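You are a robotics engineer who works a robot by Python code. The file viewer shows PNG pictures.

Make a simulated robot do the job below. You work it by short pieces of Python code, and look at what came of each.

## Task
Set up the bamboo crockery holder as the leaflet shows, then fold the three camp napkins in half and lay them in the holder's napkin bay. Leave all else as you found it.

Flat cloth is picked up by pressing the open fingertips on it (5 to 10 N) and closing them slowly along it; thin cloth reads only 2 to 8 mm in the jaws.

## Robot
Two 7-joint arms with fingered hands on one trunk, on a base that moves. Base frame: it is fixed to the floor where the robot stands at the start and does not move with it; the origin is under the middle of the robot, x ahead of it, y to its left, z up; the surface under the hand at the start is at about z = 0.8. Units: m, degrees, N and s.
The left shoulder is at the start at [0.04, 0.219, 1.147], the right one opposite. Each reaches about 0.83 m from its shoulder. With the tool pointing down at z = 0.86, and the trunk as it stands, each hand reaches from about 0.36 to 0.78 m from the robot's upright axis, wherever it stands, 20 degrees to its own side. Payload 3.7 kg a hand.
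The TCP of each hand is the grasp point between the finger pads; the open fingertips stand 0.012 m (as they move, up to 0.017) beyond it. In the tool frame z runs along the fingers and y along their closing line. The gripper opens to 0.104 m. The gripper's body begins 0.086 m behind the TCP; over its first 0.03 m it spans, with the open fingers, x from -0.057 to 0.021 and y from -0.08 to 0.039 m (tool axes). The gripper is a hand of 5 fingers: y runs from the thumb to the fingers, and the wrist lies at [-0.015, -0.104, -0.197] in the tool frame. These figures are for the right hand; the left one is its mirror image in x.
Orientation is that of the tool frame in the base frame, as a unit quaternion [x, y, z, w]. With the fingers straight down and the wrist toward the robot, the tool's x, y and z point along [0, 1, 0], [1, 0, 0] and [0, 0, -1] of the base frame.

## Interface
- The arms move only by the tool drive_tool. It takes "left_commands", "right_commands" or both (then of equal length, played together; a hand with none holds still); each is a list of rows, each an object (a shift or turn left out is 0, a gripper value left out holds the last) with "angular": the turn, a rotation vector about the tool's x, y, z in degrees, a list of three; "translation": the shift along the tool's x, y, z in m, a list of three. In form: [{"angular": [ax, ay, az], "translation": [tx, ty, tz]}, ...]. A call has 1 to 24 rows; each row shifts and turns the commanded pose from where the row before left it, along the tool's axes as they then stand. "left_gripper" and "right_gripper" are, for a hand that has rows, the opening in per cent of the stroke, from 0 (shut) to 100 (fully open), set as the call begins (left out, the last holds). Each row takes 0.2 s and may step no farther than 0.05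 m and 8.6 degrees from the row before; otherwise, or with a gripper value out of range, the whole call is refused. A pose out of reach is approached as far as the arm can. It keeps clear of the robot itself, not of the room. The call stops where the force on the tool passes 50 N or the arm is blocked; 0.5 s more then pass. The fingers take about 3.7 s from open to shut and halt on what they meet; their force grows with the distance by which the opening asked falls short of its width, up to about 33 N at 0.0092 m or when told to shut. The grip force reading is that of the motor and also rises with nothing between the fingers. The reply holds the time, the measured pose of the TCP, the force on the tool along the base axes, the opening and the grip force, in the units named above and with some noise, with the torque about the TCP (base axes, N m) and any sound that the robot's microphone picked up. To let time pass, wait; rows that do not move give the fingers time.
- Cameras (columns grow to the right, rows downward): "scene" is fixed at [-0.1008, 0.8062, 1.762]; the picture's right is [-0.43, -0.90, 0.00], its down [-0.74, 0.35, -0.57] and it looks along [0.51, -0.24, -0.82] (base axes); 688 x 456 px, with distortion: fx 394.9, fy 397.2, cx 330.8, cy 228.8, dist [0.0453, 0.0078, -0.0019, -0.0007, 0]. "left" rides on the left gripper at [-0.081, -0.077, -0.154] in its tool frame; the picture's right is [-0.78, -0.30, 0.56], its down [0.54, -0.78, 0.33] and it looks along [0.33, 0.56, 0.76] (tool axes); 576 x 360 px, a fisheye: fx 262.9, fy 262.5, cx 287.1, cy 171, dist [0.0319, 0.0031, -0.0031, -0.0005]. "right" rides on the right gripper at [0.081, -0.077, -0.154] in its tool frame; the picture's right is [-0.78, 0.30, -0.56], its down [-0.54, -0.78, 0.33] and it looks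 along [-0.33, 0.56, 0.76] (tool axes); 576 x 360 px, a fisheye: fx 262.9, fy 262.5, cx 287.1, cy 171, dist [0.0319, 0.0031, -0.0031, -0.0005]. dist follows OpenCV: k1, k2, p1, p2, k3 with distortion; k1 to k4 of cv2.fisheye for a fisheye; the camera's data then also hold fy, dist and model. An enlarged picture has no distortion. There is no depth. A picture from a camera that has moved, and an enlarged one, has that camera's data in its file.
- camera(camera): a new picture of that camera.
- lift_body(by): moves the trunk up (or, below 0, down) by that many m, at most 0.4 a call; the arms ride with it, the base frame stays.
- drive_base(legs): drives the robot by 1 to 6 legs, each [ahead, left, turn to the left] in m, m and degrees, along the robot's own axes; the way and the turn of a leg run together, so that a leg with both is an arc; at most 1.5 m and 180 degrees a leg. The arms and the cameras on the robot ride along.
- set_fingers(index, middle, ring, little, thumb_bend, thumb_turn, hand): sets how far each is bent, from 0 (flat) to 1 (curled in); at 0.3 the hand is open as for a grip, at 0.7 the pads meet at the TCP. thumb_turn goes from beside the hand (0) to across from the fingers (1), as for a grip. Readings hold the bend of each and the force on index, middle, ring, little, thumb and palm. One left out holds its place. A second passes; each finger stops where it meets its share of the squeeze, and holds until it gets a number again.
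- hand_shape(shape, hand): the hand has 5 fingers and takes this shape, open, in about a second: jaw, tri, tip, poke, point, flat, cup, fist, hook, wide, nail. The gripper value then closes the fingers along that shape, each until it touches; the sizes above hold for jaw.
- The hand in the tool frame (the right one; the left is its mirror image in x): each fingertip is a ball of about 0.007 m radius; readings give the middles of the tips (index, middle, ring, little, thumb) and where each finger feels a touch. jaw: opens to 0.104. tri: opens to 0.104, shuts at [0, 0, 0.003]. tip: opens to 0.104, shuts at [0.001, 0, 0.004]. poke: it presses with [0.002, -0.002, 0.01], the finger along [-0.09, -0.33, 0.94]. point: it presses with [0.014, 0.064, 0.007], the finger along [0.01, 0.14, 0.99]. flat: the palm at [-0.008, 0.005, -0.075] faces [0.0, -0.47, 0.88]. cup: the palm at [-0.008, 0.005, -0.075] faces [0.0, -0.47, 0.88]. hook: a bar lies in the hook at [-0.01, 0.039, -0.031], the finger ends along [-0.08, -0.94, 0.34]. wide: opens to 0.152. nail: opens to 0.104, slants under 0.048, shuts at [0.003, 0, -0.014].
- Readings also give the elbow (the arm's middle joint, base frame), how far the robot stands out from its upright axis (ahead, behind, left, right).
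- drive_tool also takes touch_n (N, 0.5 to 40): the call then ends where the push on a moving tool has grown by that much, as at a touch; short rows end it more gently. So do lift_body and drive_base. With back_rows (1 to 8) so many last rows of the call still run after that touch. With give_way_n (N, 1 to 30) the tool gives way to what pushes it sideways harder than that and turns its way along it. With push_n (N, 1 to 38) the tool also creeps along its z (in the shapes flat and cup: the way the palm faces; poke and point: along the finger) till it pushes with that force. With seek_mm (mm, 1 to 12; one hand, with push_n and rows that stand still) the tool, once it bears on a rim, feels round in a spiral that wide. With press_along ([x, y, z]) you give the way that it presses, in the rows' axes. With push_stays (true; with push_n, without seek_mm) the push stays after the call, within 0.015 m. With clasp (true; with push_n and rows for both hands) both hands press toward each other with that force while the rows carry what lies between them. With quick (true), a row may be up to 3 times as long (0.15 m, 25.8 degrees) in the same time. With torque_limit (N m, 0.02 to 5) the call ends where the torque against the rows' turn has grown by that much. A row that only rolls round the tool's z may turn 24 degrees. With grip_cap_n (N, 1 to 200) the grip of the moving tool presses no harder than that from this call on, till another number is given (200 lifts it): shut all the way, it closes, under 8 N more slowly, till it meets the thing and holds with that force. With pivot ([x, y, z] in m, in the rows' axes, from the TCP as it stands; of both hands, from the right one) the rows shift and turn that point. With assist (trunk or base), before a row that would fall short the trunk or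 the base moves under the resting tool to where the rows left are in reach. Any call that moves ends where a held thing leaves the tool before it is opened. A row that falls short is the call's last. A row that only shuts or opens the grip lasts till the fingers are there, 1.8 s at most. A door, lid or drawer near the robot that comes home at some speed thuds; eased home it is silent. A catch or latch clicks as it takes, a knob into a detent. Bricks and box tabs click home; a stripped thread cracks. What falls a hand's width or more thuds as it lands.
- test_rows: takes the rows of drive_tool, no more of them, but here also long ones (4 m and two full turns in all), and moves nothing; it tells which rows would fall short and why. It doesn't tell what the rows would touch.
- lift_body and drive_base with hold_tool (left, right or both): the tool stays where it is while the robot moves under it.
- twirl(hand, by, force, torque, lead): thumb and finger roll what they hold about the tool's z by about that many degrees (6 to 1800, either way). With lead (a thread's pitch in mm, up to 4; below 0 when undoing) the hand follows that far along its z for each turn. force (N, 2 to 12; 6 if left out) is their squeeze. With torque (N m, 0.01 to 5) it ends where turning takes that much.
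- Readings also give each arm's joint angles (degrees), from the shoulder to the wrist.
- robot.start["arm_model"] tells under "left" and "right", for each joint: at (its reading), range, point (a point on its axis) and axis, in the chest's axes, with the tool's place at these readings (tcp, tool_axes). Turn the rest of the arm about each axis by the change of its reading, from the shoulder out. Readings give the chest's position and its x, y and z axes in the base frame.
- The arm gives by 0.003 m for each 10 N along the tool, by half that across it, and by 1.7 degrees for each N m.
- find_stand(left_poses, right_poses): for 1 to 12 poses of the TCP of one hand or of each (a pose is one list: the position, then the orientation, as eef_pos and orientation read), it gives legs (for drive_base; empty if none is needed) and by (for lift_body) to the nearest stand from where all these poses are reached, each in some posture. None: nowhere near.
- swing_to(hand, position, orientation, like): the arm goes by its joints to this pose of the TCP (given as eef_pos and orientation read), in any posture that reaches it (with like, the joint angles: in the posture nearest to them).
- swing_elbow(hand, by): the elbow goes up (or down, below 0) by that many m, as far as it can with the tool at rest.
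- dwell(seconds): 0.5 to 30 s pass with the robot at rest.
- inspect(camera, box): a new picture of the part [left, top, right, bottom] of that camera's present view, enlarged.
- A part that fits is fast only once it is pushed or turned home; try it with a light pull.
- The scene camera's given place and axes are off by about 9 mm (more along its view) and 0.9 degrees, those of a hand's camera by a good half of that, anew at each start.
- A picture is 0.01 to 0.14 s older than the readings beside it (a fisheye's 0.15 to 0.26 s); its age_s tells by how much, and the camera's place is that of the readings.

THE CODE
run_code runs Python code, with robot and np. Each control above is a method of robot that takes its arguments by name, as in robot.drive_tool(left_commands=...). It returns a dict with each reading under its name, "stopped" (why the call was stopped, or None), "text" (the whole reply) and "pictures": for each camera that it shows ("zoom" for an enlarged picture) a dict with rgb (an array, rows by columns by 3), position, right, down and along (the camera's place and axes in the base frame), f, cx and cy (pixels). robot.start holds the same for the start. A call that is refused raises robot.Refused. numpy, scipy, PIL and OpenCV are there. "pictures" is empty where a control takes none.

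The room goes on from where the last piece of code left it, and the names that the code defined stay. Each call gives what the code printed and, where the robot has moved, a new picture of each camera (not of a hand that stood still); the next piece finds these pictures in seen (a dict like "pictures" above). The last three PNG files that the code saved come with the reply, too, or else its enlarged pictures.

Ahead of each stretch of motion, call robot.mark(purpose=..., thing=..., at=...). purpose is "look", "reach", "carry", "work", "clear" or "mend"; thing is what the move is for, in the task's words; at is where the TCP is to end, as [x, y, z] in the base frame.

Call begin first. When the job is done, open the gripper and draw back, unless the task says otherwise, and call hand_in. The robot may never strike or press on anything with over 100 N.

Request:
begin()

```text
The code runs in /workdir/runs/start0.
time_s: 0.0
left_eef_pos: [0.2928, 0.4501, 1.0611]
left_orientation: [0.705, 0.709, 0.004, 0.001]
left_contact_force: [0.0, 0.0, 0.0]
left_ft_torque: [0.0, 0.0, 0.0]
left_finger_gap: 0.1037
left_finger_force: 0.0
left_shape: jaw
left_bend: [0.3, 0.3, 0.3, 0.3, 0.3, 0.97]
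left_finger forces: [0.1, 0.0, 0.1, 0.0, 0.0, 0.0]
left_fingertips: [[-0.0061, 0.0575, 0.0031], [0.0114, 0.0582, 0.003], [0.0275, 0.0599, 0.0006], [0.0434, 0.0574, -0.0192], [0.0002, -0.059, 0.002]]
left_joint angles: [64.6, 124.3, -51.4, 127.9, 104.5, -57.7, 11.2]
left_elbow: [-0.104, 0.4901, 1.229]
right_eef_pos: [0.4629, 0.0249, 0.9923]
right_orientation: [0.706, 0.708, -0.001, -0.004]
right_contact_force: [0.0, 0.0, 0.0]
right_ft_torque: [0.0, 0.0, 0.0]
right_finger_gap: 0.1037
right_finger_force: 0.0
right_shape: jaw
right_bend: [0.3, 0.3, 0.3, 0.3, 0.3, 0.97]
right_finger forces: [0.0, 0.0, 0.0, 0.1, 0.0, 0.0]
right_fingertips: [[0.0058, 0.0574, 0.0036], [-0.0114, 0.0582, 0.0047], [-0.0281, 0.0584, -0.0003], [-0.0437, 0.0572, -0.0199], [0.0002, -0.0593, 0.0017]]
right_joint angles: [88.7, 15.1, -80.3, 107.6, -125.5, 98.6, -93.5]
right_elbow: [0.351, -0.2831, 1.1428]
trunk travel left (down, up): [-0.384, 0.088]
robot x, y, heading: [0.0, 0.0008, -0.0]
stands out: [0.54, 0.36, 0.56, 0.34]
chest position: [0.0008, 0.0023, 1.146]
chest axes: [[1.0, 0.0, -0.0007], [0.0, 1.0, -0.0019], [0.0007, 0.0019, 1.0]]
at 0 s; pictures: scene, right, left
```

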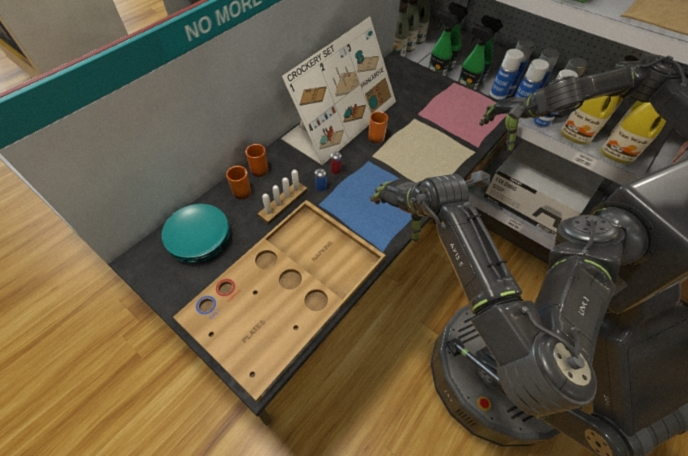

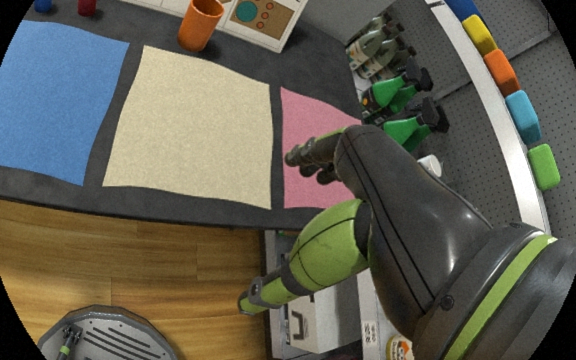

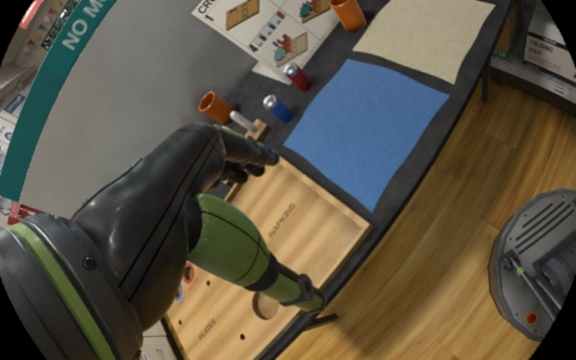

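```python
from PIL import Image
import cv2, json
print(robot.start.keys())
for k,v in robot.start['pictures'].items():
    print(k,{a:b for a,b in v.items() if a!='rgb'})
r=robot.inspect(camera='scene',box=[275,10,405,170])
Image.fromarray(r['pictures']['zoom']['rgb']).save('a.png')
print({a:b for a,b in r['pictures']['zoom'].items() if a!='rgb'}, r['pictures']['zoom']['rgb'].shape)
r=robot.inspect(camera='scene',box=[150,130,360,280])
Image.fromarray(r['pictures']['zoom']['rgb']).save('b.png')
r=robot.inspect(camera='scene',box=[165,190,395,410])
Image.fromarray(r['pictures']['zoom']['rgb']).save('c.png')
print(robot.start['arm_model'])
```

```text
dict_keys(['stopped', 'text', 'time_s', 'left_eef_pos', 'left_orientation', 'left_contact_force', 'left_ft_torque', 'left_finger_gap', 'left_finger_force', 'left_shape', 'left_bend', 'left_finger forces', 'left_fingertips', 'left_joint angles', 'left_elbow', 'right_eef_pos', 'right_orientation', 'right_contact_force', 'right_ft_torque', 'right_finger_gap', 'right_finger_force', 'right_shape', 'right_bend', 'right_finger forces', 'right_fingertips', 'right_joint angles', 'right_elbow', 'trunk travel left (down, up)', 'robot x, y, heading', 'stands out', 'chest position', 'chest axes', 'pictures', 'arm_model'])
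scene {'position': array([-0.1008,  0.8062,  1.762 ]), 'right': array([-0.4277, -0.9039,  0.    ]), 'down': array([-0.7442,  0.3521, -0.5676]), 'along': array([ 0.513 , -0.2427, -0.8233]), 'f': 394.9, 'cx': 330.8, 'cy': 228.8, 'fy': 397.2, 'dist': array([ 0.0453,  0.0078, -0.0019, -0.0007,  0.    ]), 'model': 'radial', 'age_s': 0.099}
right {'position': array([0.3865, 0.106 , 1.1481]), 'right': array([ 0.3012, -0.7792,  0.5497]), 'down': array([-0.7783, -0.534 , -0.3305]), 'along': array([ 0.551 , -0.3283, -0.7672]), 'f': 262.9, 'cx': 287.1, 'cy': 171.0, 'fy': 262.5, 'dist': array([ 0.0319,  0.0031, -0.0031, -0.0005]), 'model': 'fisheye', 'age_s': 0.202}
left {'position': array([0.2144, 0.3676, 1.2145]), 'right': array([-0.2893, -0.7745, -0.5625]), 'down': array([-0.7773,  0.5331, -0.3341]), 'along': array([ 0.5586,  0.3406, -0.7563]), 'f': 262.9, 'cx': 287.1, 'cy': 171.0, 'fy': 262.5, 'dist': array([ 0.0319,  0.0031, -0.0031, -0.0005]), 'model': 'fisheye', 'age_s': 0.197}
{'position': array([-0.1008,  0.8062,  1.762 ]), 'right': array([-0.4277, -0.9039,  0.    ]), 'down': array([-0.7442,  0.3521, -0.5676]), 'along': array([ 0.513 , -0.2427, -0.8233]), 'f': 1147.2, 'cx': 317.2, 'cy': 621.3, 'age_s': 0.099} (452, 688, 3)
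{'left': {'at': [64.6, 124.28, -51.37, 127.9, 104.5, -57.69, 11.22], 'range': [[-66.0, 170.0], [-23.0, 147.0], [-147.0, 147.0], [2.0, 144.0], [-164.0, 164.0], [-115.0, 115.0], [-172.0, 172.0]], 'point': [[0.0392, 0.1484, 0.0009], [0.0392, 0.217, 0.001], [-0.0092, 0.2955, 0.0241], [-0.1052, 0.4877, 0.0838], [-0.0106, 0.4911, 0.0985], [0.1853, 0.4591, 0.1142], [0.2188, 0.4596, 0.0705]], 'axis': [[0.0, -1.0, -0.0019], [0.4283, -0.0017, 0.9036], [0.5089, -0.8259, -0.2428], [0.1316, 0.3534, -0.9262], [-0.9839, 0.1606, -0.0785], [-0.1501, -0.9807, -0.1251], [-0.6079, -0.0082, 0.794]], 'slides': [False, False, False, False, False, False, False], 'tcp': [0.2913, 0.446, -0.0824], 'tool_axes': [[-0.0045, 1.0, 0.0069], [1.0, 0.0045, 0.0077], [0.0077, 0.0069, -0.9999]]}, 'right': {'at': [88.7, 15.11, -80.27, 107.55, -125.48, 98.59, -93.5], 'range': [[-66.0, 170.0], [-23.0, 147.0], [-147.0, 147.0], [2.0, 144.0], [-164.0, 164.0], [-115.0, 115.0], [-172.0, 172.0]], 'point': [[0.0392, -0.1528, 0.0003], [0.0392, -0.2213, 0.0002], [0.1311, -0.2461, -0.0019], [0.3506, -0.285, -0.0034], [0.3666, -0.1919, 0.0126], [0.3581, 0.0043, 0.0452], [0.391, 0.0048, 0.0011]], 'axis': [[0.0, -1.0, -0.0019], [-0.0219, 0.0019, -0.9998], [0.9652, -0.2607, -0.0217], [-0.0224, -0.1651, 0.986], [-0.0426, 0.9855, 0.164], [-0.8003, 0.0646, -0.5961], [0.5977, 0.0077, -0.8017]], 'slides': [False, False, False, False, False, False, False], 'tcp': [0.4615, 0.0211, -0.1524], 'tool_axes': [[-0.0017, 1.0, 0.0083], [1.0, 0.0018, -0.0051], [-0.0052, 0.0083, -1.0]]}}
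at 0 s; pictures: a.png, b.png, c.png
```

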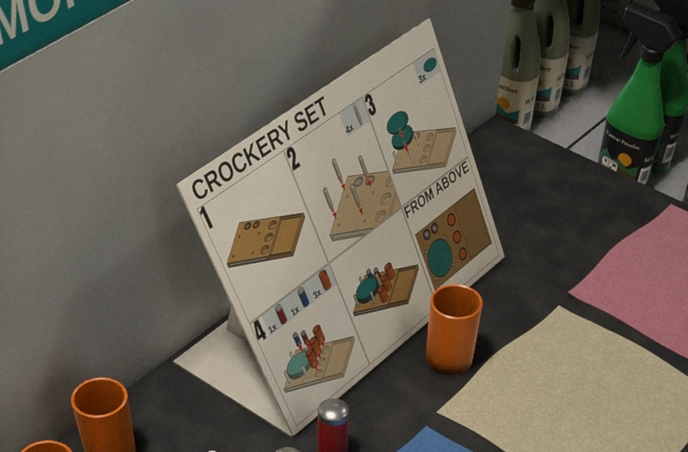

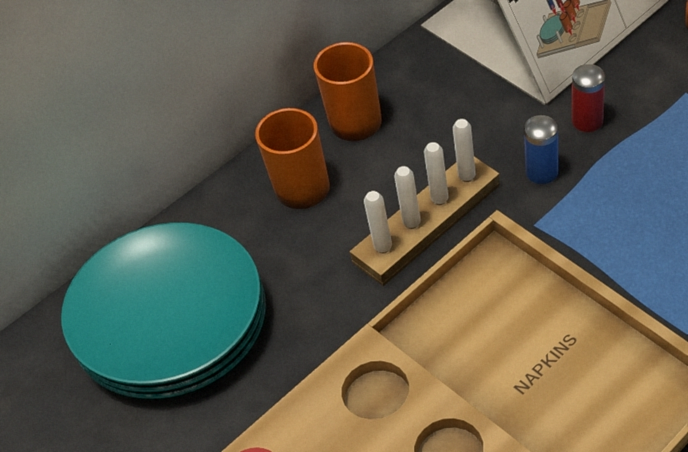

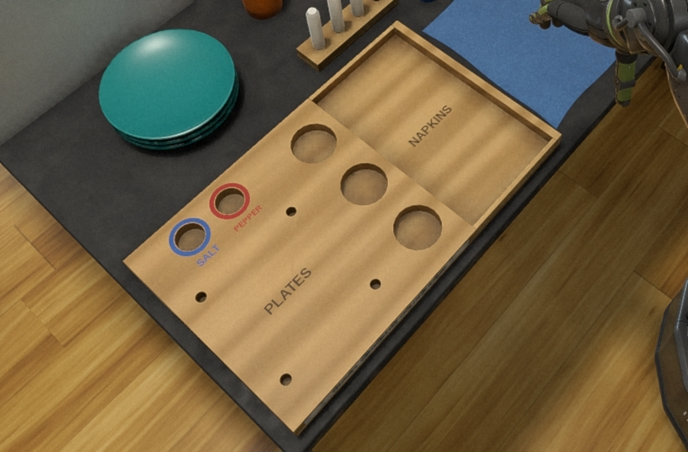

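```python
def zoom(cam,box,name=None):
    r=robot.inspect(camera=cam,box=[int(b) for b in box])
    p=r['pictures']['zoom']
    if name: Image.fromarray(p['rgb']).save(name)
    return p
z1=zoom('scene',[290,55,360,115],'a.png')
z2=zoom('scene',[330,25,400,85],'b.png')
z3=zoom('scene',[300,95,375,155],'c.png')
```

```text
at 0 s; pictures: a.png, b.png, c.png
```

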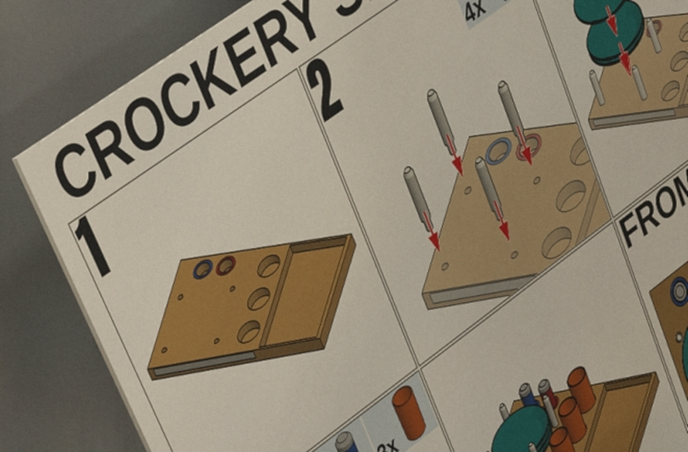

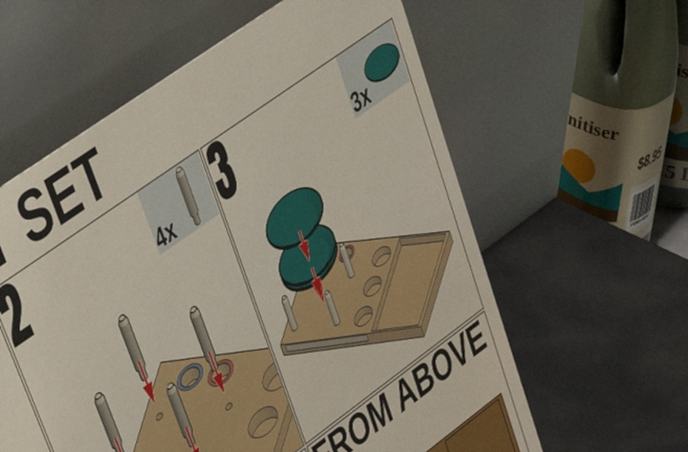

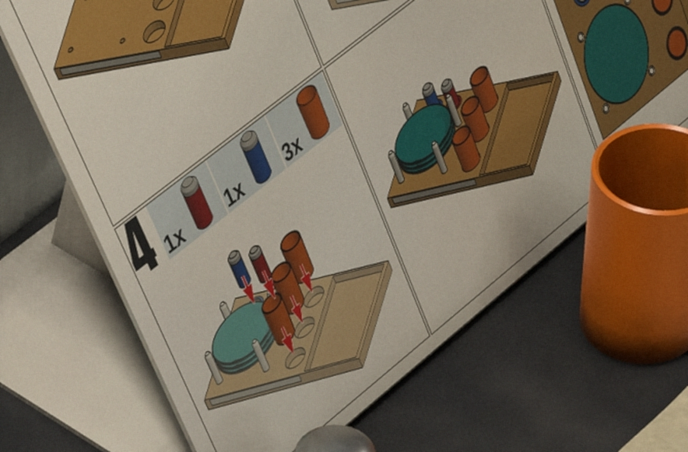

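```python
z1=zoom('scene',[345,60,410,120],'a.png')
z2=zoom('scene',[245,160,320,228],'b.png')
z3=zoom('scene',[150,195,245,272],'c.png')
```

```text
at 0 s; pictures: a.png, b.png, c.png
```

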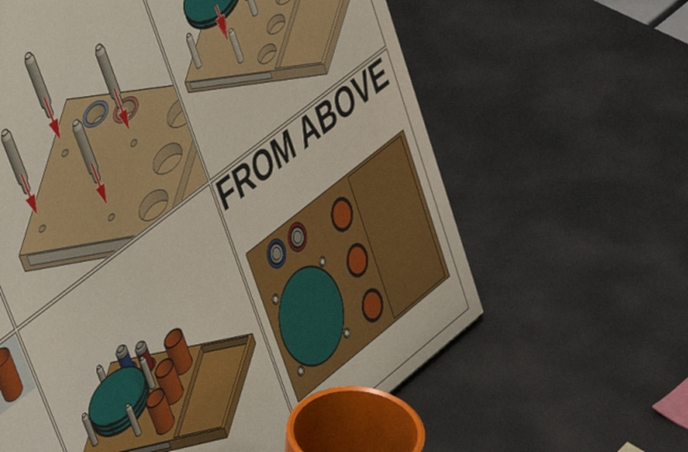

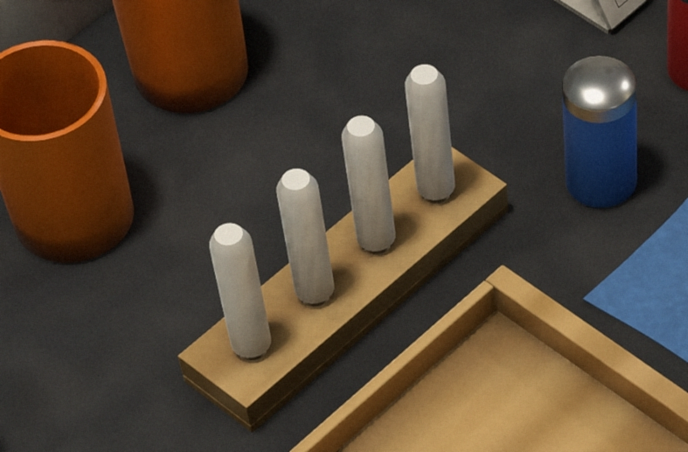

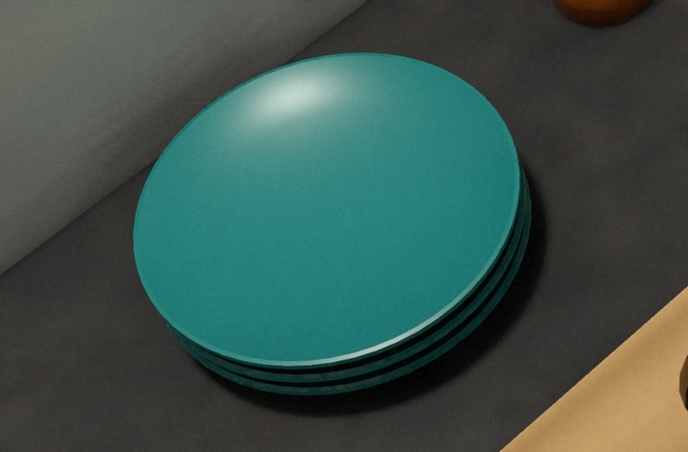

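```python
from scipy.spatial.transform import Rotation as Rot
from scipy.optimize import least_squares
np.set_printoptions(precision=4,suppress=True,linewidth=160)
def ray(p,uv):
    uv=np.atleast_2d(np.array(uv,float))
    K=np.array([[p['f'],0,p['cx']],[0,p.get('fy',p['f']),p['cy']],[0,0,1.]])
    m=p.get('model')
    if m=='fisheye':
        xd=(uv[:,0]-p['cx'])/p['f']; yd=(uv[:,1]-p['cy'])/p['fy']
        td=np.hypot(xd,yd); k=p['dist']; t=td.copy()
        for i in range(30):
            t=td/(1+k[0]*t**2+k[1]*t**4+k[2]*t**6+k[3]*t**8)
        s=np.sin(t)/np.maximum(td,1e-9)
        c=np.c_[xd*s,yd*s,np.cos(t)]
    elif m=='radial':
        n=cv2.undistortPoints(uv.reshape(-1,1,2),K,np.array(p['dist'])).reshape(-1,2)
        c=np.c_[n,np.ones(len(n))]
    else:
        c=np.c_[(uv[:,0]-p['cx'])/p['f'],(uv[:,1]-p['cy'])/p['f'],np.ones(len(uv))]
    d=c@np.array([p['right'],p['down'],p['along']])
    return d/np.linalg.norm(d,axis=1,keepdims=True)
def onz(p,uv,z):
    d=ray(p,uv); o=np.array(p['position'])
    P=o+d*((z-o[2])/d[:,2])[:,None]
    return P
def proj(p,P):
    P=np.atleast_2d(np.array(P,float))
    c=(P-np.array(p['position']))@np.array([p['right'],p['down'],p['along']]).T
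    m=p.get('model')
    if m=='fisheye':
        r=np.hypot(c[:,0],c[:,1]); t=np.arctan2(r,c[:,2]); k=p['dist']
        td=t*(1+k[0]*t**2+k[1]*t**4+k[2]*t**6+k[3]*t**8)
        return np.c_[p['cx']+p['f']*td*c[:,0]/r,p['cy']+p['fy']*td*c[:,1]/r]
    if m=='radial':
        K=np.array([[p['f'],0,p['cx']],[0,p['fy'],p['cy']],[0,0,1.]])
        return cv2.projectPoints(c,np.zeros(3),np.zeros(3),K,np.array(p['dist']))[0].reshape(-1,2)
    return np.c_[p['cx']+p['f']*c[:,0]/c[:,2],p['cy']+p['f']*c[:,1]/c[:,2]]
def tri(obs):
    A=np.zeros((3,3));b=np.zeros(3);L=[]
    for p,uv in obs:
        d=ray(p,uv)[0];o=np.array(p['position']);M=np.eye(3)-np.outer(d,d);A+=M;b+=M@o;L.append((M,o))
    X=np.linalg.solve(A,b)
    return X,[float(np.linalg.norm(M@(X-o))) for M,o in L]
S0=robot.start['pictures']['scene'];L0=robot.start['pictures']['left'];R0=robot.start['pictures']['right']
print('table corners',onz(S0,[[110,263],[258,412],[386,56]],0.8))
print('napkins',onz(S0,[[318,205],[369,162],[383,251],[372,155],[414,119],[476,152],[418,114],[454,83],[476,146]],0.8))
print('board',onz(S0,[[174,317],[256,400],[385,256],[307,200]],0.825))
# rectified top view
def topview(p,x0,x1,y0,y1,z,res=0.001):
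    xs=np.arange(x1,x0,-res);ys=np.arange(y1,y0,-res)
    Y,X=np.meshgrid(ys,xs)
    uv=proj(p,np.c_[X.ravel(),Y.ravel(),np.full(X.size,z)]).astype(np.float32)
    return cv2.remap(p['rgb'],uv[:,0].reshape(X.shape),uv[:,1].reshape(X.shape),cv2.INTER_CUBIC)
def grid(img,x0,x1,y0,y1,res,step=0.05):
    img=img.copy()
    for x in np.arange(np.ceil(x0/step)*step,x1,step):
        v=int(round((x1-x)/res)); cv2.line(img,(0,v),(8,v),(255,255,0),1); cv2.putText(img,'%.2f'%x,(10,v+4),0,0.35,(255,255,0),1)
    for y in np.arange(np.ceil(y0/step)*step,y1,step):
        u=int(round((y1-y)/res)); cv2.line(img,(u,0),(u,8),(255,255,0),1); cv2.putText(img,'%.2f'%y,(u-12,20),0,0.35,(255,255,0),1)
        for x in np.arange(np.ceil(x0/step)*step,x1,step):
            v=int(round((x1-x)/res)); cv2.circle(img,(u,v),1,(255,255,0),-1)
    return img
b=(0.2,0.95,-0.35,1.05)
Image.fromarray(grid(topview(S0,*b,0.8),*b,0.001)).save('a.png')
zl=zoom('left',[170,60,400,260],'b.png')
zr=zoom('right',[0,0,300,220],'c.png')
```

```text
table corners [[ 0.655   1.1207  0.8   ]
 [ 0.122   0.88    0.8   ]
 [ 1.1842 -0.056   0.8   ]]
napkins [[ 0.5956  0.5204  0.8   ]
 [ 0.6874  0.2922  0.8   ]
 [ 0.366   0.4209  0.8   ]
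 [ 0.7114  0.2677  0.8   ]
 [ 0.8038  0.0443  0.8   ]
 [ 0.5715 -0.0552  0.8   ]
 [ 0.8206  0.0168  0.8   ]
 [ 0.9129 -0.2051  0.8   ]
 [ 0.5948 -0.0725  0.8   ]]
board [[0.4102 0.9943 0.825 ]
 [0.1409 0.8743 0.825 ]
 [0.3376 0.4339 0.825 ]
 [0.6092 0.5501 0.825 ]]
at 0 s; pictures: a.png, b.png, c.png
```

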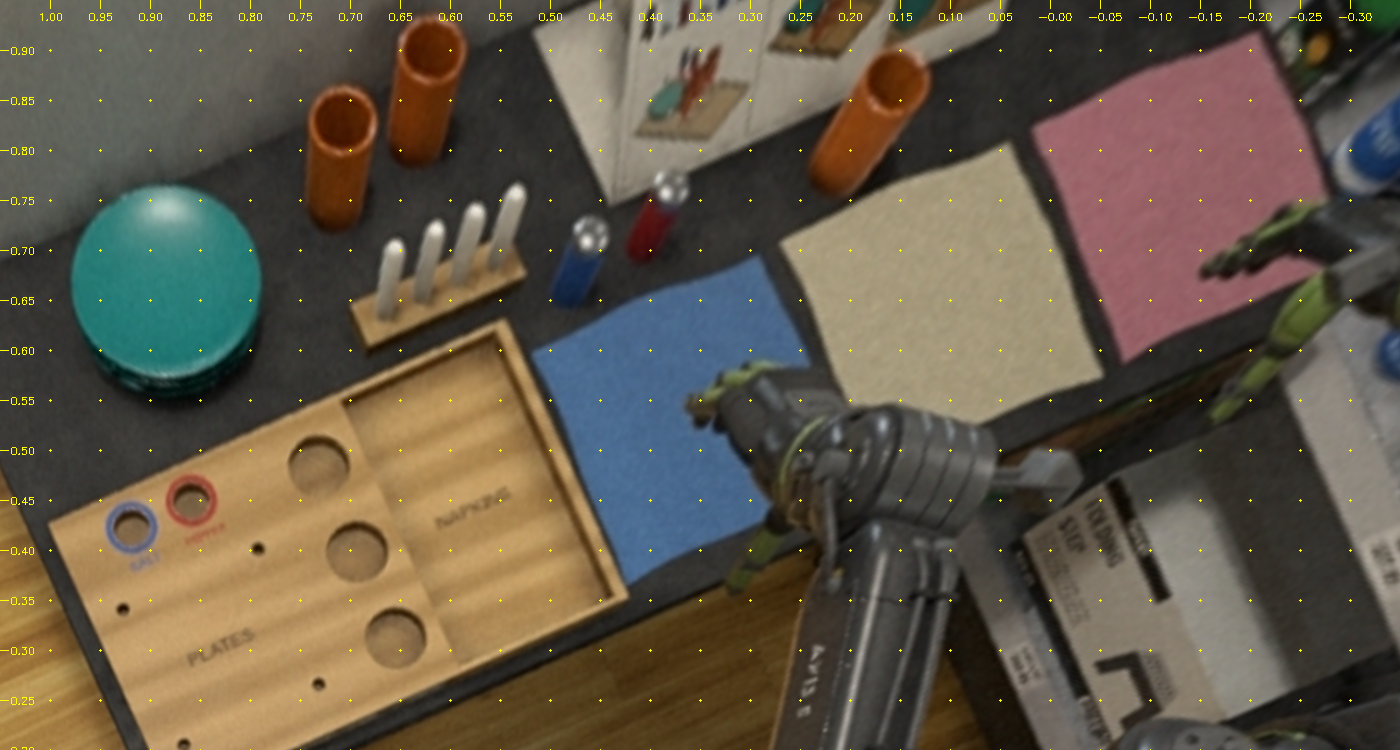

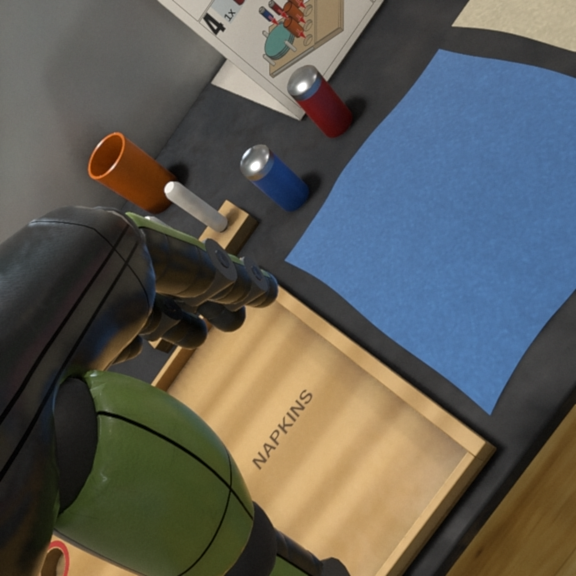

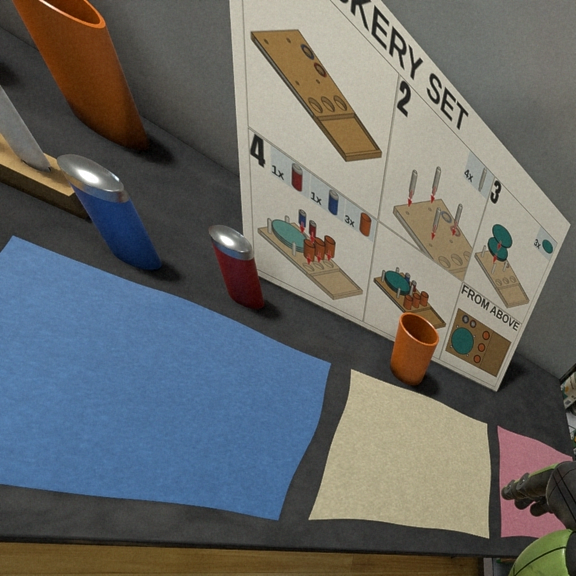

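```python
za=zoom('scene',[400,150,688,456],'a.png')
zb=zoom('left',[330,0,576,360],'b.png')
zc=zoom('right',[0,170,330,360],'c.png')
# napkin corners in three cameras
pts={'blue_nl':[(S0,[383,251]),(L0,[372,212])],
'blue_fl':[(S0,[318,205]),(L0,[285,146]),(R0,[0,0])][:2],
'blue_fr':[(S0,[369,162]),(L0,[349,58]),(R0,[129,43])],
'beige_fl':[(S0,[372,155]),(L0,[353,50]),(R0,[144,45])],
'beige_fr':[(S0,[414,119]),(R0,[271,84])],
'beige_nr':[(S0,[476,152]),(R0,[270,208]),(L0,[495,4])],
'pink_fl':[(S0,[418,114]),(R0,[281,86])],
}
for k,v in pts.items(): print(k,*tri(v))
```

```text
blue_nl [0.3469 0.4328 0.8308] [0.0038336351976875293, 0.0038336351976874443]
blue_fl [0.5707 0.5296 0.8219] [0.007517825416190527, 0.007517825416190657]
blue_fr [0.6682 0.3058 0.8139] [0.0071326079709842696, 0.006142462486175387, 0.007780864454264679]
beige_fl [0.6857 0.285  0.814 ] [0.0117768763634443, 0.007213515658609231, 0.010120970144676968]
beige_fr [0.7861 0.0574 0.8109] [0.005591475984191087, 0.005591475984190984]
beige_nr [ 0.5551 -0.0289  0.8187] [0.007151976077724415, 0.005657412409311406, 0.009795538843015095]
pink_fl [0.7924 0.0389 0.8193] [0.007318046638671347, 0.007318046638671494]
at 0 s; pictures: a.png, b.png, c.png
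```

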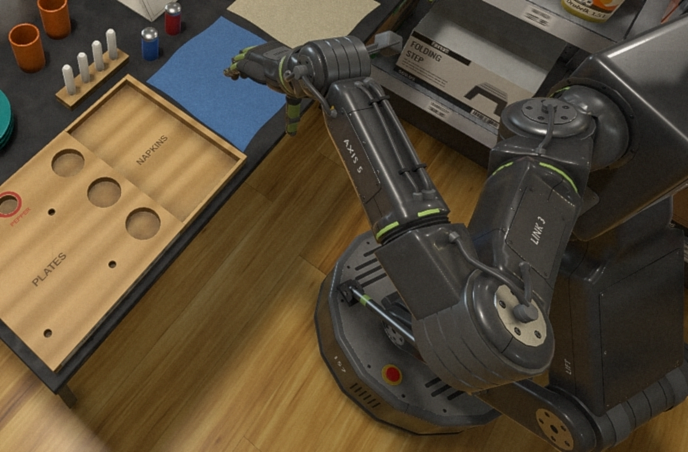

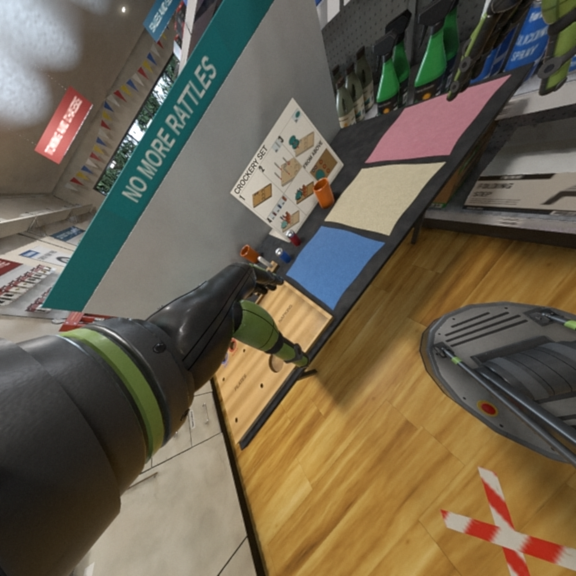

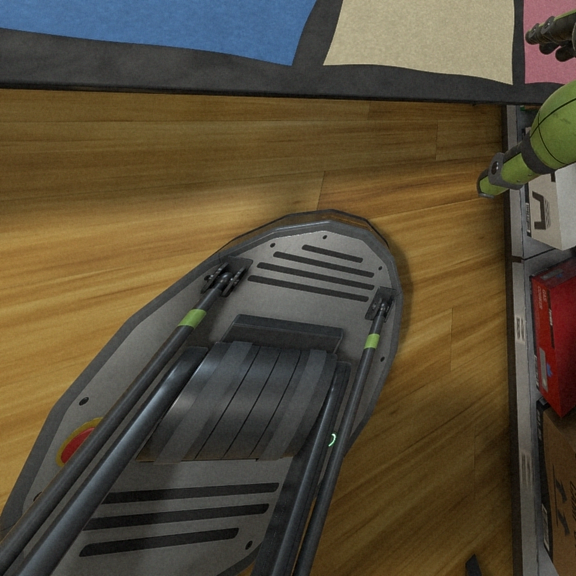

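```python
def mosaic(cam,box,step=(90,60),F=None):
    tiles=[]
    for y in range(box[1],box[3],step[1]):
        for x in range(box[0],box[2],step[0]):
            tiles.append(zoom(cam,[max(0,x-10),max(0,y-7),x+step[0]+10,y+step[1]+7]))
    return tiles
def stitch(tiles,F):
    lo=np.array([1e9,1e9]);hi=-lo
    for t in tiles:
        h,w=t['rgb'].shape[:2]
        lo=np.minimum(lo,[(0-t['cx'])/t['f'],(0-t['cy'])/t['f']]);hi=np.maximum(hi,[(w-t['cx'])/t['f'],(h-t['cy'])/t['f']])
    W,H=((hi-lo)*F).astype(int);cx,cy=-lo*F
    acc=np.zeros((H,W,3),np.float32);ws=np.zeros((H,W),np.float32)
    for t in tiles:
        h,w=t['rgb'].shape[:2];s=F/t['f']
        M=np.array([[s,0,cx-s*t['cx']],[0,s,cy-s*t['cy']]])
        wt=np.minimum.outer(np.minimum(np.arange(h),np.arange(h)[::-1]),np.minimum(np.arange(w),np.arange(w)[::-1])).astype(np.float32)
        ww=cv2.warpAffine(wt,M,(W,H));acc+=cv2.warpAffine(t['rgb'].astype(np.float32),M,(W,H))*ww[...,None];ws+=ww
    p={k:tiles[0][k] for k in ['position','right','down','along']}
    p.update(rgb=(acc/np.maximum(ws,1e-6)[...,None]).astype(np.uint8),f=F,cx=cx,cy=cy)
    return p
T0=mosaic('scene',[100,60,540,420])
print(len(T0),[round(t['f']) for t in T0][:6], T0[0]['right'],T0[7]['right'])
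SM=stitch(T0,2400.)
print(SM['rgb'].shape,SM['cx'],SM['cy'])
Image.fromarray(SM['rgb']).save('SM_full.jpg',quality=95)
def crop(p,u0,v0,u1,v1,name,s=1,tick=50):
    im=cv2.resize(p['rgb'][v0:v1,u0:u1],None,fx=s,fy=s,interpolation=cv2.INTER_CUBIC).copy()
    Image.fromarray(im).save(name)
Image.fromarray(cv2.resize(SM['rgb'],None,fx=0.5,fy=0.5,interpolation=cv2.INTER_AREA)).save('a.png')
```

```text
30 [2445, 2456, 2475, 2458, 2445, 2437] [-0.4277 -0.9039  0.    ] [-0.4277 -0.9039  0.    ]
(2236, 2836, 3) 1450.955049286269 1049.908480780964
at 0 s; pictures: a.png
```

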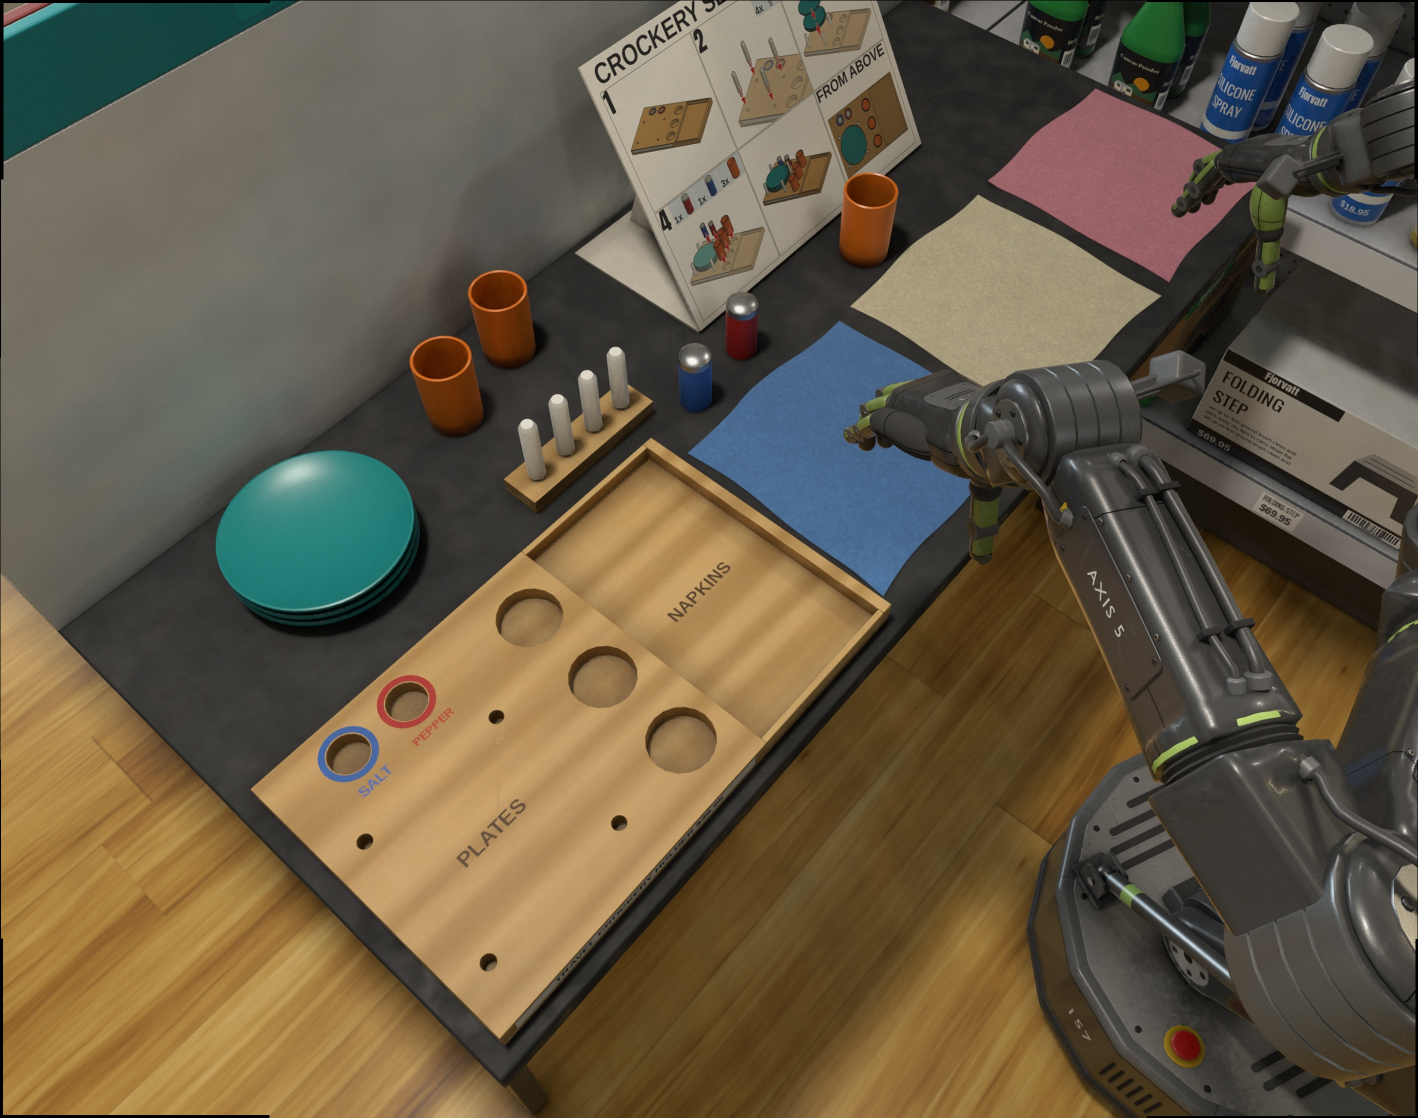

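```python
TL=mosaic('left',[180,0,500,360],step=(80,72))
print([ (round(t['f']),t['along']) for t in TL[:3]], L0['along'])
LM=stitch(TL,900.)
print(LM['rgb'].shape)
TR=mosaic('right',[40,0,360,240],step=(80,80))
RM=stitch(TR,700.)
print(RM['rgb'].shape)
Image.fromarray(LM['rgb']).save('a.png');Image.fromarray(RM['rgb']).save('b.png')
```

```text
Traceback (most recent call last):
  File "code7", line 2, in <module>
    TL=mosaic('left',[180,0,500,360],step=(80,72))
  File "code6", line 6, in mosaic
    tiles.append(zoom(cam,[max(0,x-10),max(0,y-7),x+step[0]+10,y+step[1]+7]))
                 ~~~~^^^^^^^^^^^^^^^^^^^^^^^^^^^^^^^^^^^^^^^^^^^^^^^^^^^^^^^
  File "code2", line 3, in zoom
    r=robot.inspect(camera=cam,box=[int(b) for b in box])
Refused: 367 is not a number from 0 to 360
at 0 s; pictures: 059_zoom.png, 060_zoom.png, 061_zoom.png
```

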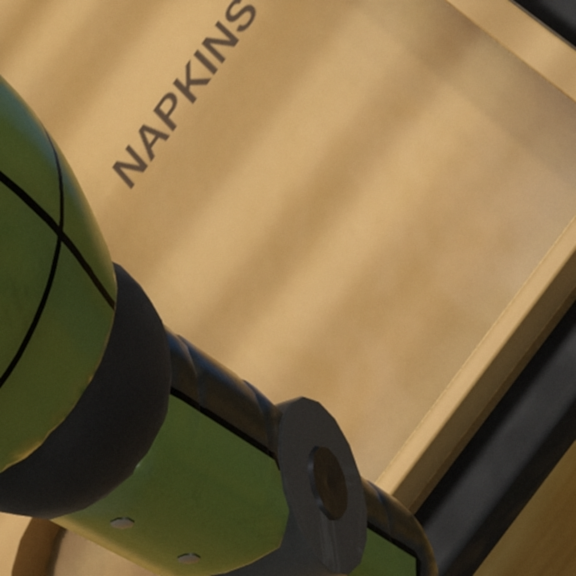

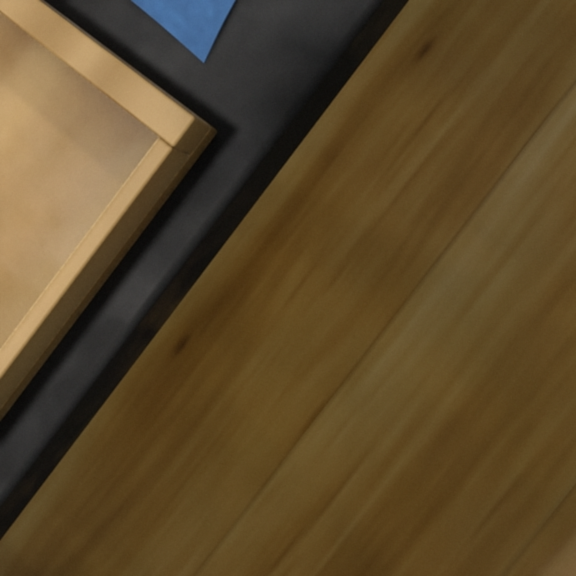

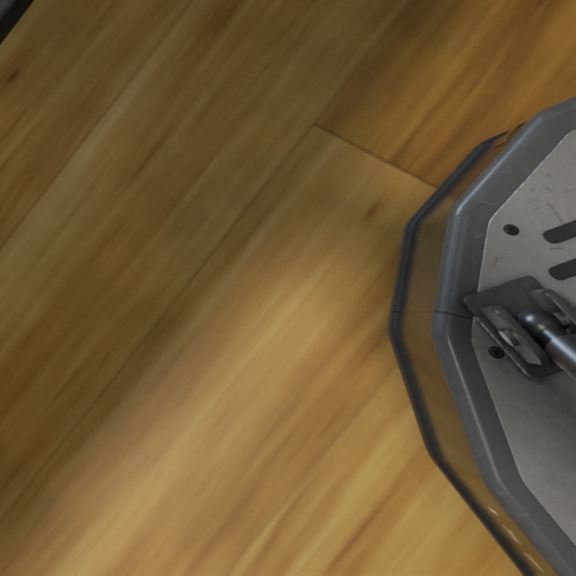

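```python
SZ={'scene':(688,456),'left':(576,360),'right':(576,360)}
def zat(cam,uv,h=40):
    W,H=SZ[cam];u,v=uv
    u=min(max(u,h),W-h);v=min(max(v,h),H-h)
    return zoom(cam,[u-h,v-h,u+h,v+h])
def sheet(items,name,n=4,h=60,s=3):
    # items: (label,pic,uv)
    ims=[]
    for lab,p,uv in items:
        M=np.array([[s,0,h*s-s*uv[0]],[0,s,h*s-s*uv[1]]],float)
        im=cv2.warpAffine(p['rgb'],M,(2*h*s,2*h*s),flags=cv2.INTER_CUBIC)
        c=h*s
        for d in [(1,0),(-1,0),(0,1),(0,-1)]:
            cv2.line(im,(c+6*d[0],c+6*d[1]),(c+20*d[0],c+20*d[1]),(255,0,255),1)
        cv2.putText(im,lab,(4,14),0,0.5,(255,255,0),1);ims.append(im)
    while len(ims)%n: ims.append(np.zeros_like(ims[0]))
    Image.fromarray(np.vstack([np.hstack(ims[i:i+n]) for i in range(0,len(ims),n)])).save(name)
def corner(p,uv,w=12):
    g=cv2.cvtColor(p['rgb'],cv2.COLOR_RGB2HSV)[...,2].astype(np.float32)
    c=np.array([[uv]],np.float32)
    cv2.cornerSubPix(g,c,(w,w),(-1,-1),(3,50,0.01))
    return c[0,0].astype(float)
def via(p0,uv,p):
    return proj(p,np.array(p0['position'])+ray(p0,uv)[0])[0]
F0={}
for k,uv in dict(blue_nl=(884,594),blue_fl=(689,453),blue_fr=(840,322),beige_fl=(851,306),beige_fr=(978,195),beige_nr=(1161,296),pink_fl=(989,181),pink_nl=(1170,281),pink_fr=(1097,89),leaf=(699,331),leaf2=(575,254)).items():
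    F0[k,'scene']=(SM,corner(SM,np.array(uv)*2+0.5,8))
for cam,P0,d in [('left',L0,dict(blue_nl=(372,212),blue_fl=(285,146),blue_fr=(349,58),beige_fl=(353,50),beige_nr=(495,4),blue_nr=(449,96),beige_nl=(454,84),leaf2=(252,70))),('right',R0,dict(blue_fr=(129,43),beige_fl=(144,45),beige_fr=(271,84),beige_nr=(270,208),pink_fl=(281,86),pink_nl=(284,208),blue_nr=(83,185),beige_nl=(103,185)))]:
    for k,uv in d.items():
        p=zat(cam,uv,45);F0[k,cam]=(p,corner(p,corner(p,via(P0,uv,p),20),7))
sheet([(k[0]+' '+k[1],*v) for k,v in F0.items()],'a.png',n=7,h=33,s=3)
```

```text
at 0 s; pictures: a.png
```

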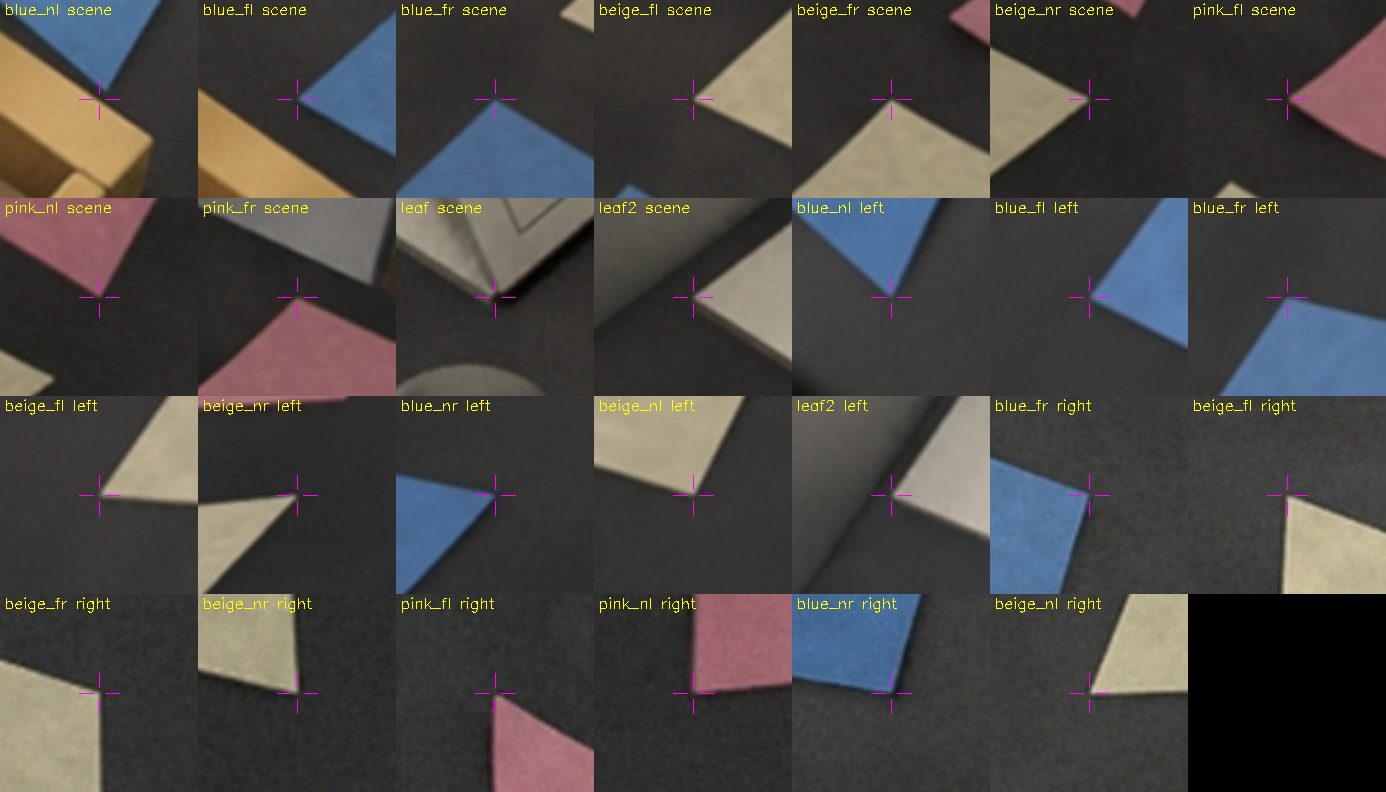

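```python
F0['blue_nl','scene']=(SM,F0['blue_nl','scene'][1]+[2,-2.3])
def corr(p,c):
    q=dict(p);A=np.array([p['right'],p['down'],p['along']]).T
    U,_,Vt=np.linalg.svd(A);A=U@Vt
    q['position']=np.array(p['position'])+A@c[:3]
    B=A@Rot.from_rotvec(c[3:6]).as_matrix();q['right'],q['down'],q['along']=B.T
    return q
names=sorted({k[0] for k in F0 if sum(1 for j in F0 if j[0]==k[0])>1})
cams=['scene','left','right']
sig={'scene':np.r_[.005,.005,.009,[np.radians(.55)]*3],'left':np.r_[[.004]*3,[np.radians(.4)]*3],'right':np.r_[[.004]*3,[np.radians(.4)]*3]}
def res(x):
    C={c:x[6*i:6*i+6] for i,c in enumerate(cams)};zt=x[18];X=x[19:].reshape(-1,3);r=[]
    for c in cams: r+=list(C[c]/sig[c])
    r.append((zt-0.8)/0.01)
    for n,P in zip(names,X):
        r.append((P[2]-zt-0.002)/0.001)
        for c in cams:
            if (n,c) in F0:
                p,uv=F0[n,c];r+=list((proj(corr(p,C[c]),P)[0]-uv)/p['f']/0.0005)
    return np.array(r)
x0=np.r_[np.zeros(18),0.8,np.array([tri([F0[n,c] for c in cams if (n,c) in F0])[0] for n in names]).ravel()]
s=least_squares(res,x0);x=s.x
print(s.cost,len(s.fun),x[18])
CAL={c:x[6*i:6*i+6] for i,c in enumerate(cams)}
for c in cams: print(c,CAL[c][:3],np.degrees(CAL[c][3:]))
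for n,P in zip(names,x[19:].reshape(-1,3)): print(n,P)
cov=np.linalg.inv(s.jac.T@s.jac);print(np.sqrt(np.diag(cov))[:25])
```

```text
9.012104173788256 80 0.8046401886632277
scene [ 0.0041  0.0014 -0.0051] [-0.5839 -0.1514 -0.7816]
left [ 0.0006  0.001  -0.0003] [0.2633 0.8488 0.1853]
right [-0.0008 -0.0035  0.0018] [0.1338 0.3037 0.3635]
beige_fl [0.6877 0.2843 0.806 ]
beige_fr [0.7861 0.0604 0.8061]
beige_nl [0.4603 0.1853 0.8065]
beige_nr [ 0.5593 -0.0379  0.8065]
blue_fl [0.5745 0.5292 0.8069]
blue_fr [0.6734 0.3049 0.8061]
blue_nl [0.3465 0.4304 0.8066]
blue_nr [0.446  0.2062 0.8074]
leaf2 [0.8896 0.5315 0.8071]
pink_fl [0.8018 0.039  0.8074]
pink_nl [ 0.5732 -0.0583  0.8066]
[0.0039 0.0037 0.0072 0.0029 0.0033 0.0038 0.0026 0.0028 0.0027 0.0039 0.0026 0.0034 0.0032 0.0029 0.0031 0.0039 0.0041 0.004  0.004  0.0046 0.0034 0.0041
 0.0056 0.0042 0.0041]
at 0 s; pictures: none, as the robot has not moved
```

```python
SC=corr(SM,CAL['scene']);ZT=0.804
def show(p,box,name,s=2,step=20,over=None):
    u0,v0,u1,v1=[int(b) for b in box]
    M=np.array([[s,0,-s*u0],[0,s,-s*v0]],float)
    im=cv2.warpAffine(p['rgb'],M,(int((u1-u0)*s),int((v1-v0)*s)),flags=cv2.INTER_CUBIC)
    if step:
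        for u in range((u0//step+1)*step,u1,step):
            cv2.line(im,(int((u-u0)*s),0),(int((u-u0)*s),6),(255,255,0),1)
            if u%(2*step)==0: cv2.putText(im,str(u),(int((u-u0)*s)-14,18),0,0.38,(255,255,0),1)
        for v in range((v0//step+1)*step,v1,step):
            cv2.line(im,(0,int((v-v0)*s)),(6,int((v-v0)*s)),(255,255,0),1)
            if v%(2*step)==0: cv2.putText(im,str(v),(8,int((v-v0)*s)+4),0,0.38,(255,255,0),1)
    if over is not None:
        for P in over:
            for q in proj(p,P):
                if np.all(np.isfinite(q)) and abs(q).max()<1e4: cv2.circle(im,(int(round((q[0]-u0)*s*8)),int(round((q[1]-v0)*s*8))),8,(255,0,255),-1,cv2.LINE_AA,3)
    if name: Image.fromarray(im).save(name)
    return im
show(SC,[800,520,1560,1060],'a.png',s=2)
show(SC,[410,880,880,1290],'b.png',s=3)
show(SC,[480,1080,1820,2140],'c.png',s=1,step=50)
```

```text
at 0 s; pictures: a.png, b.png, c.png
```

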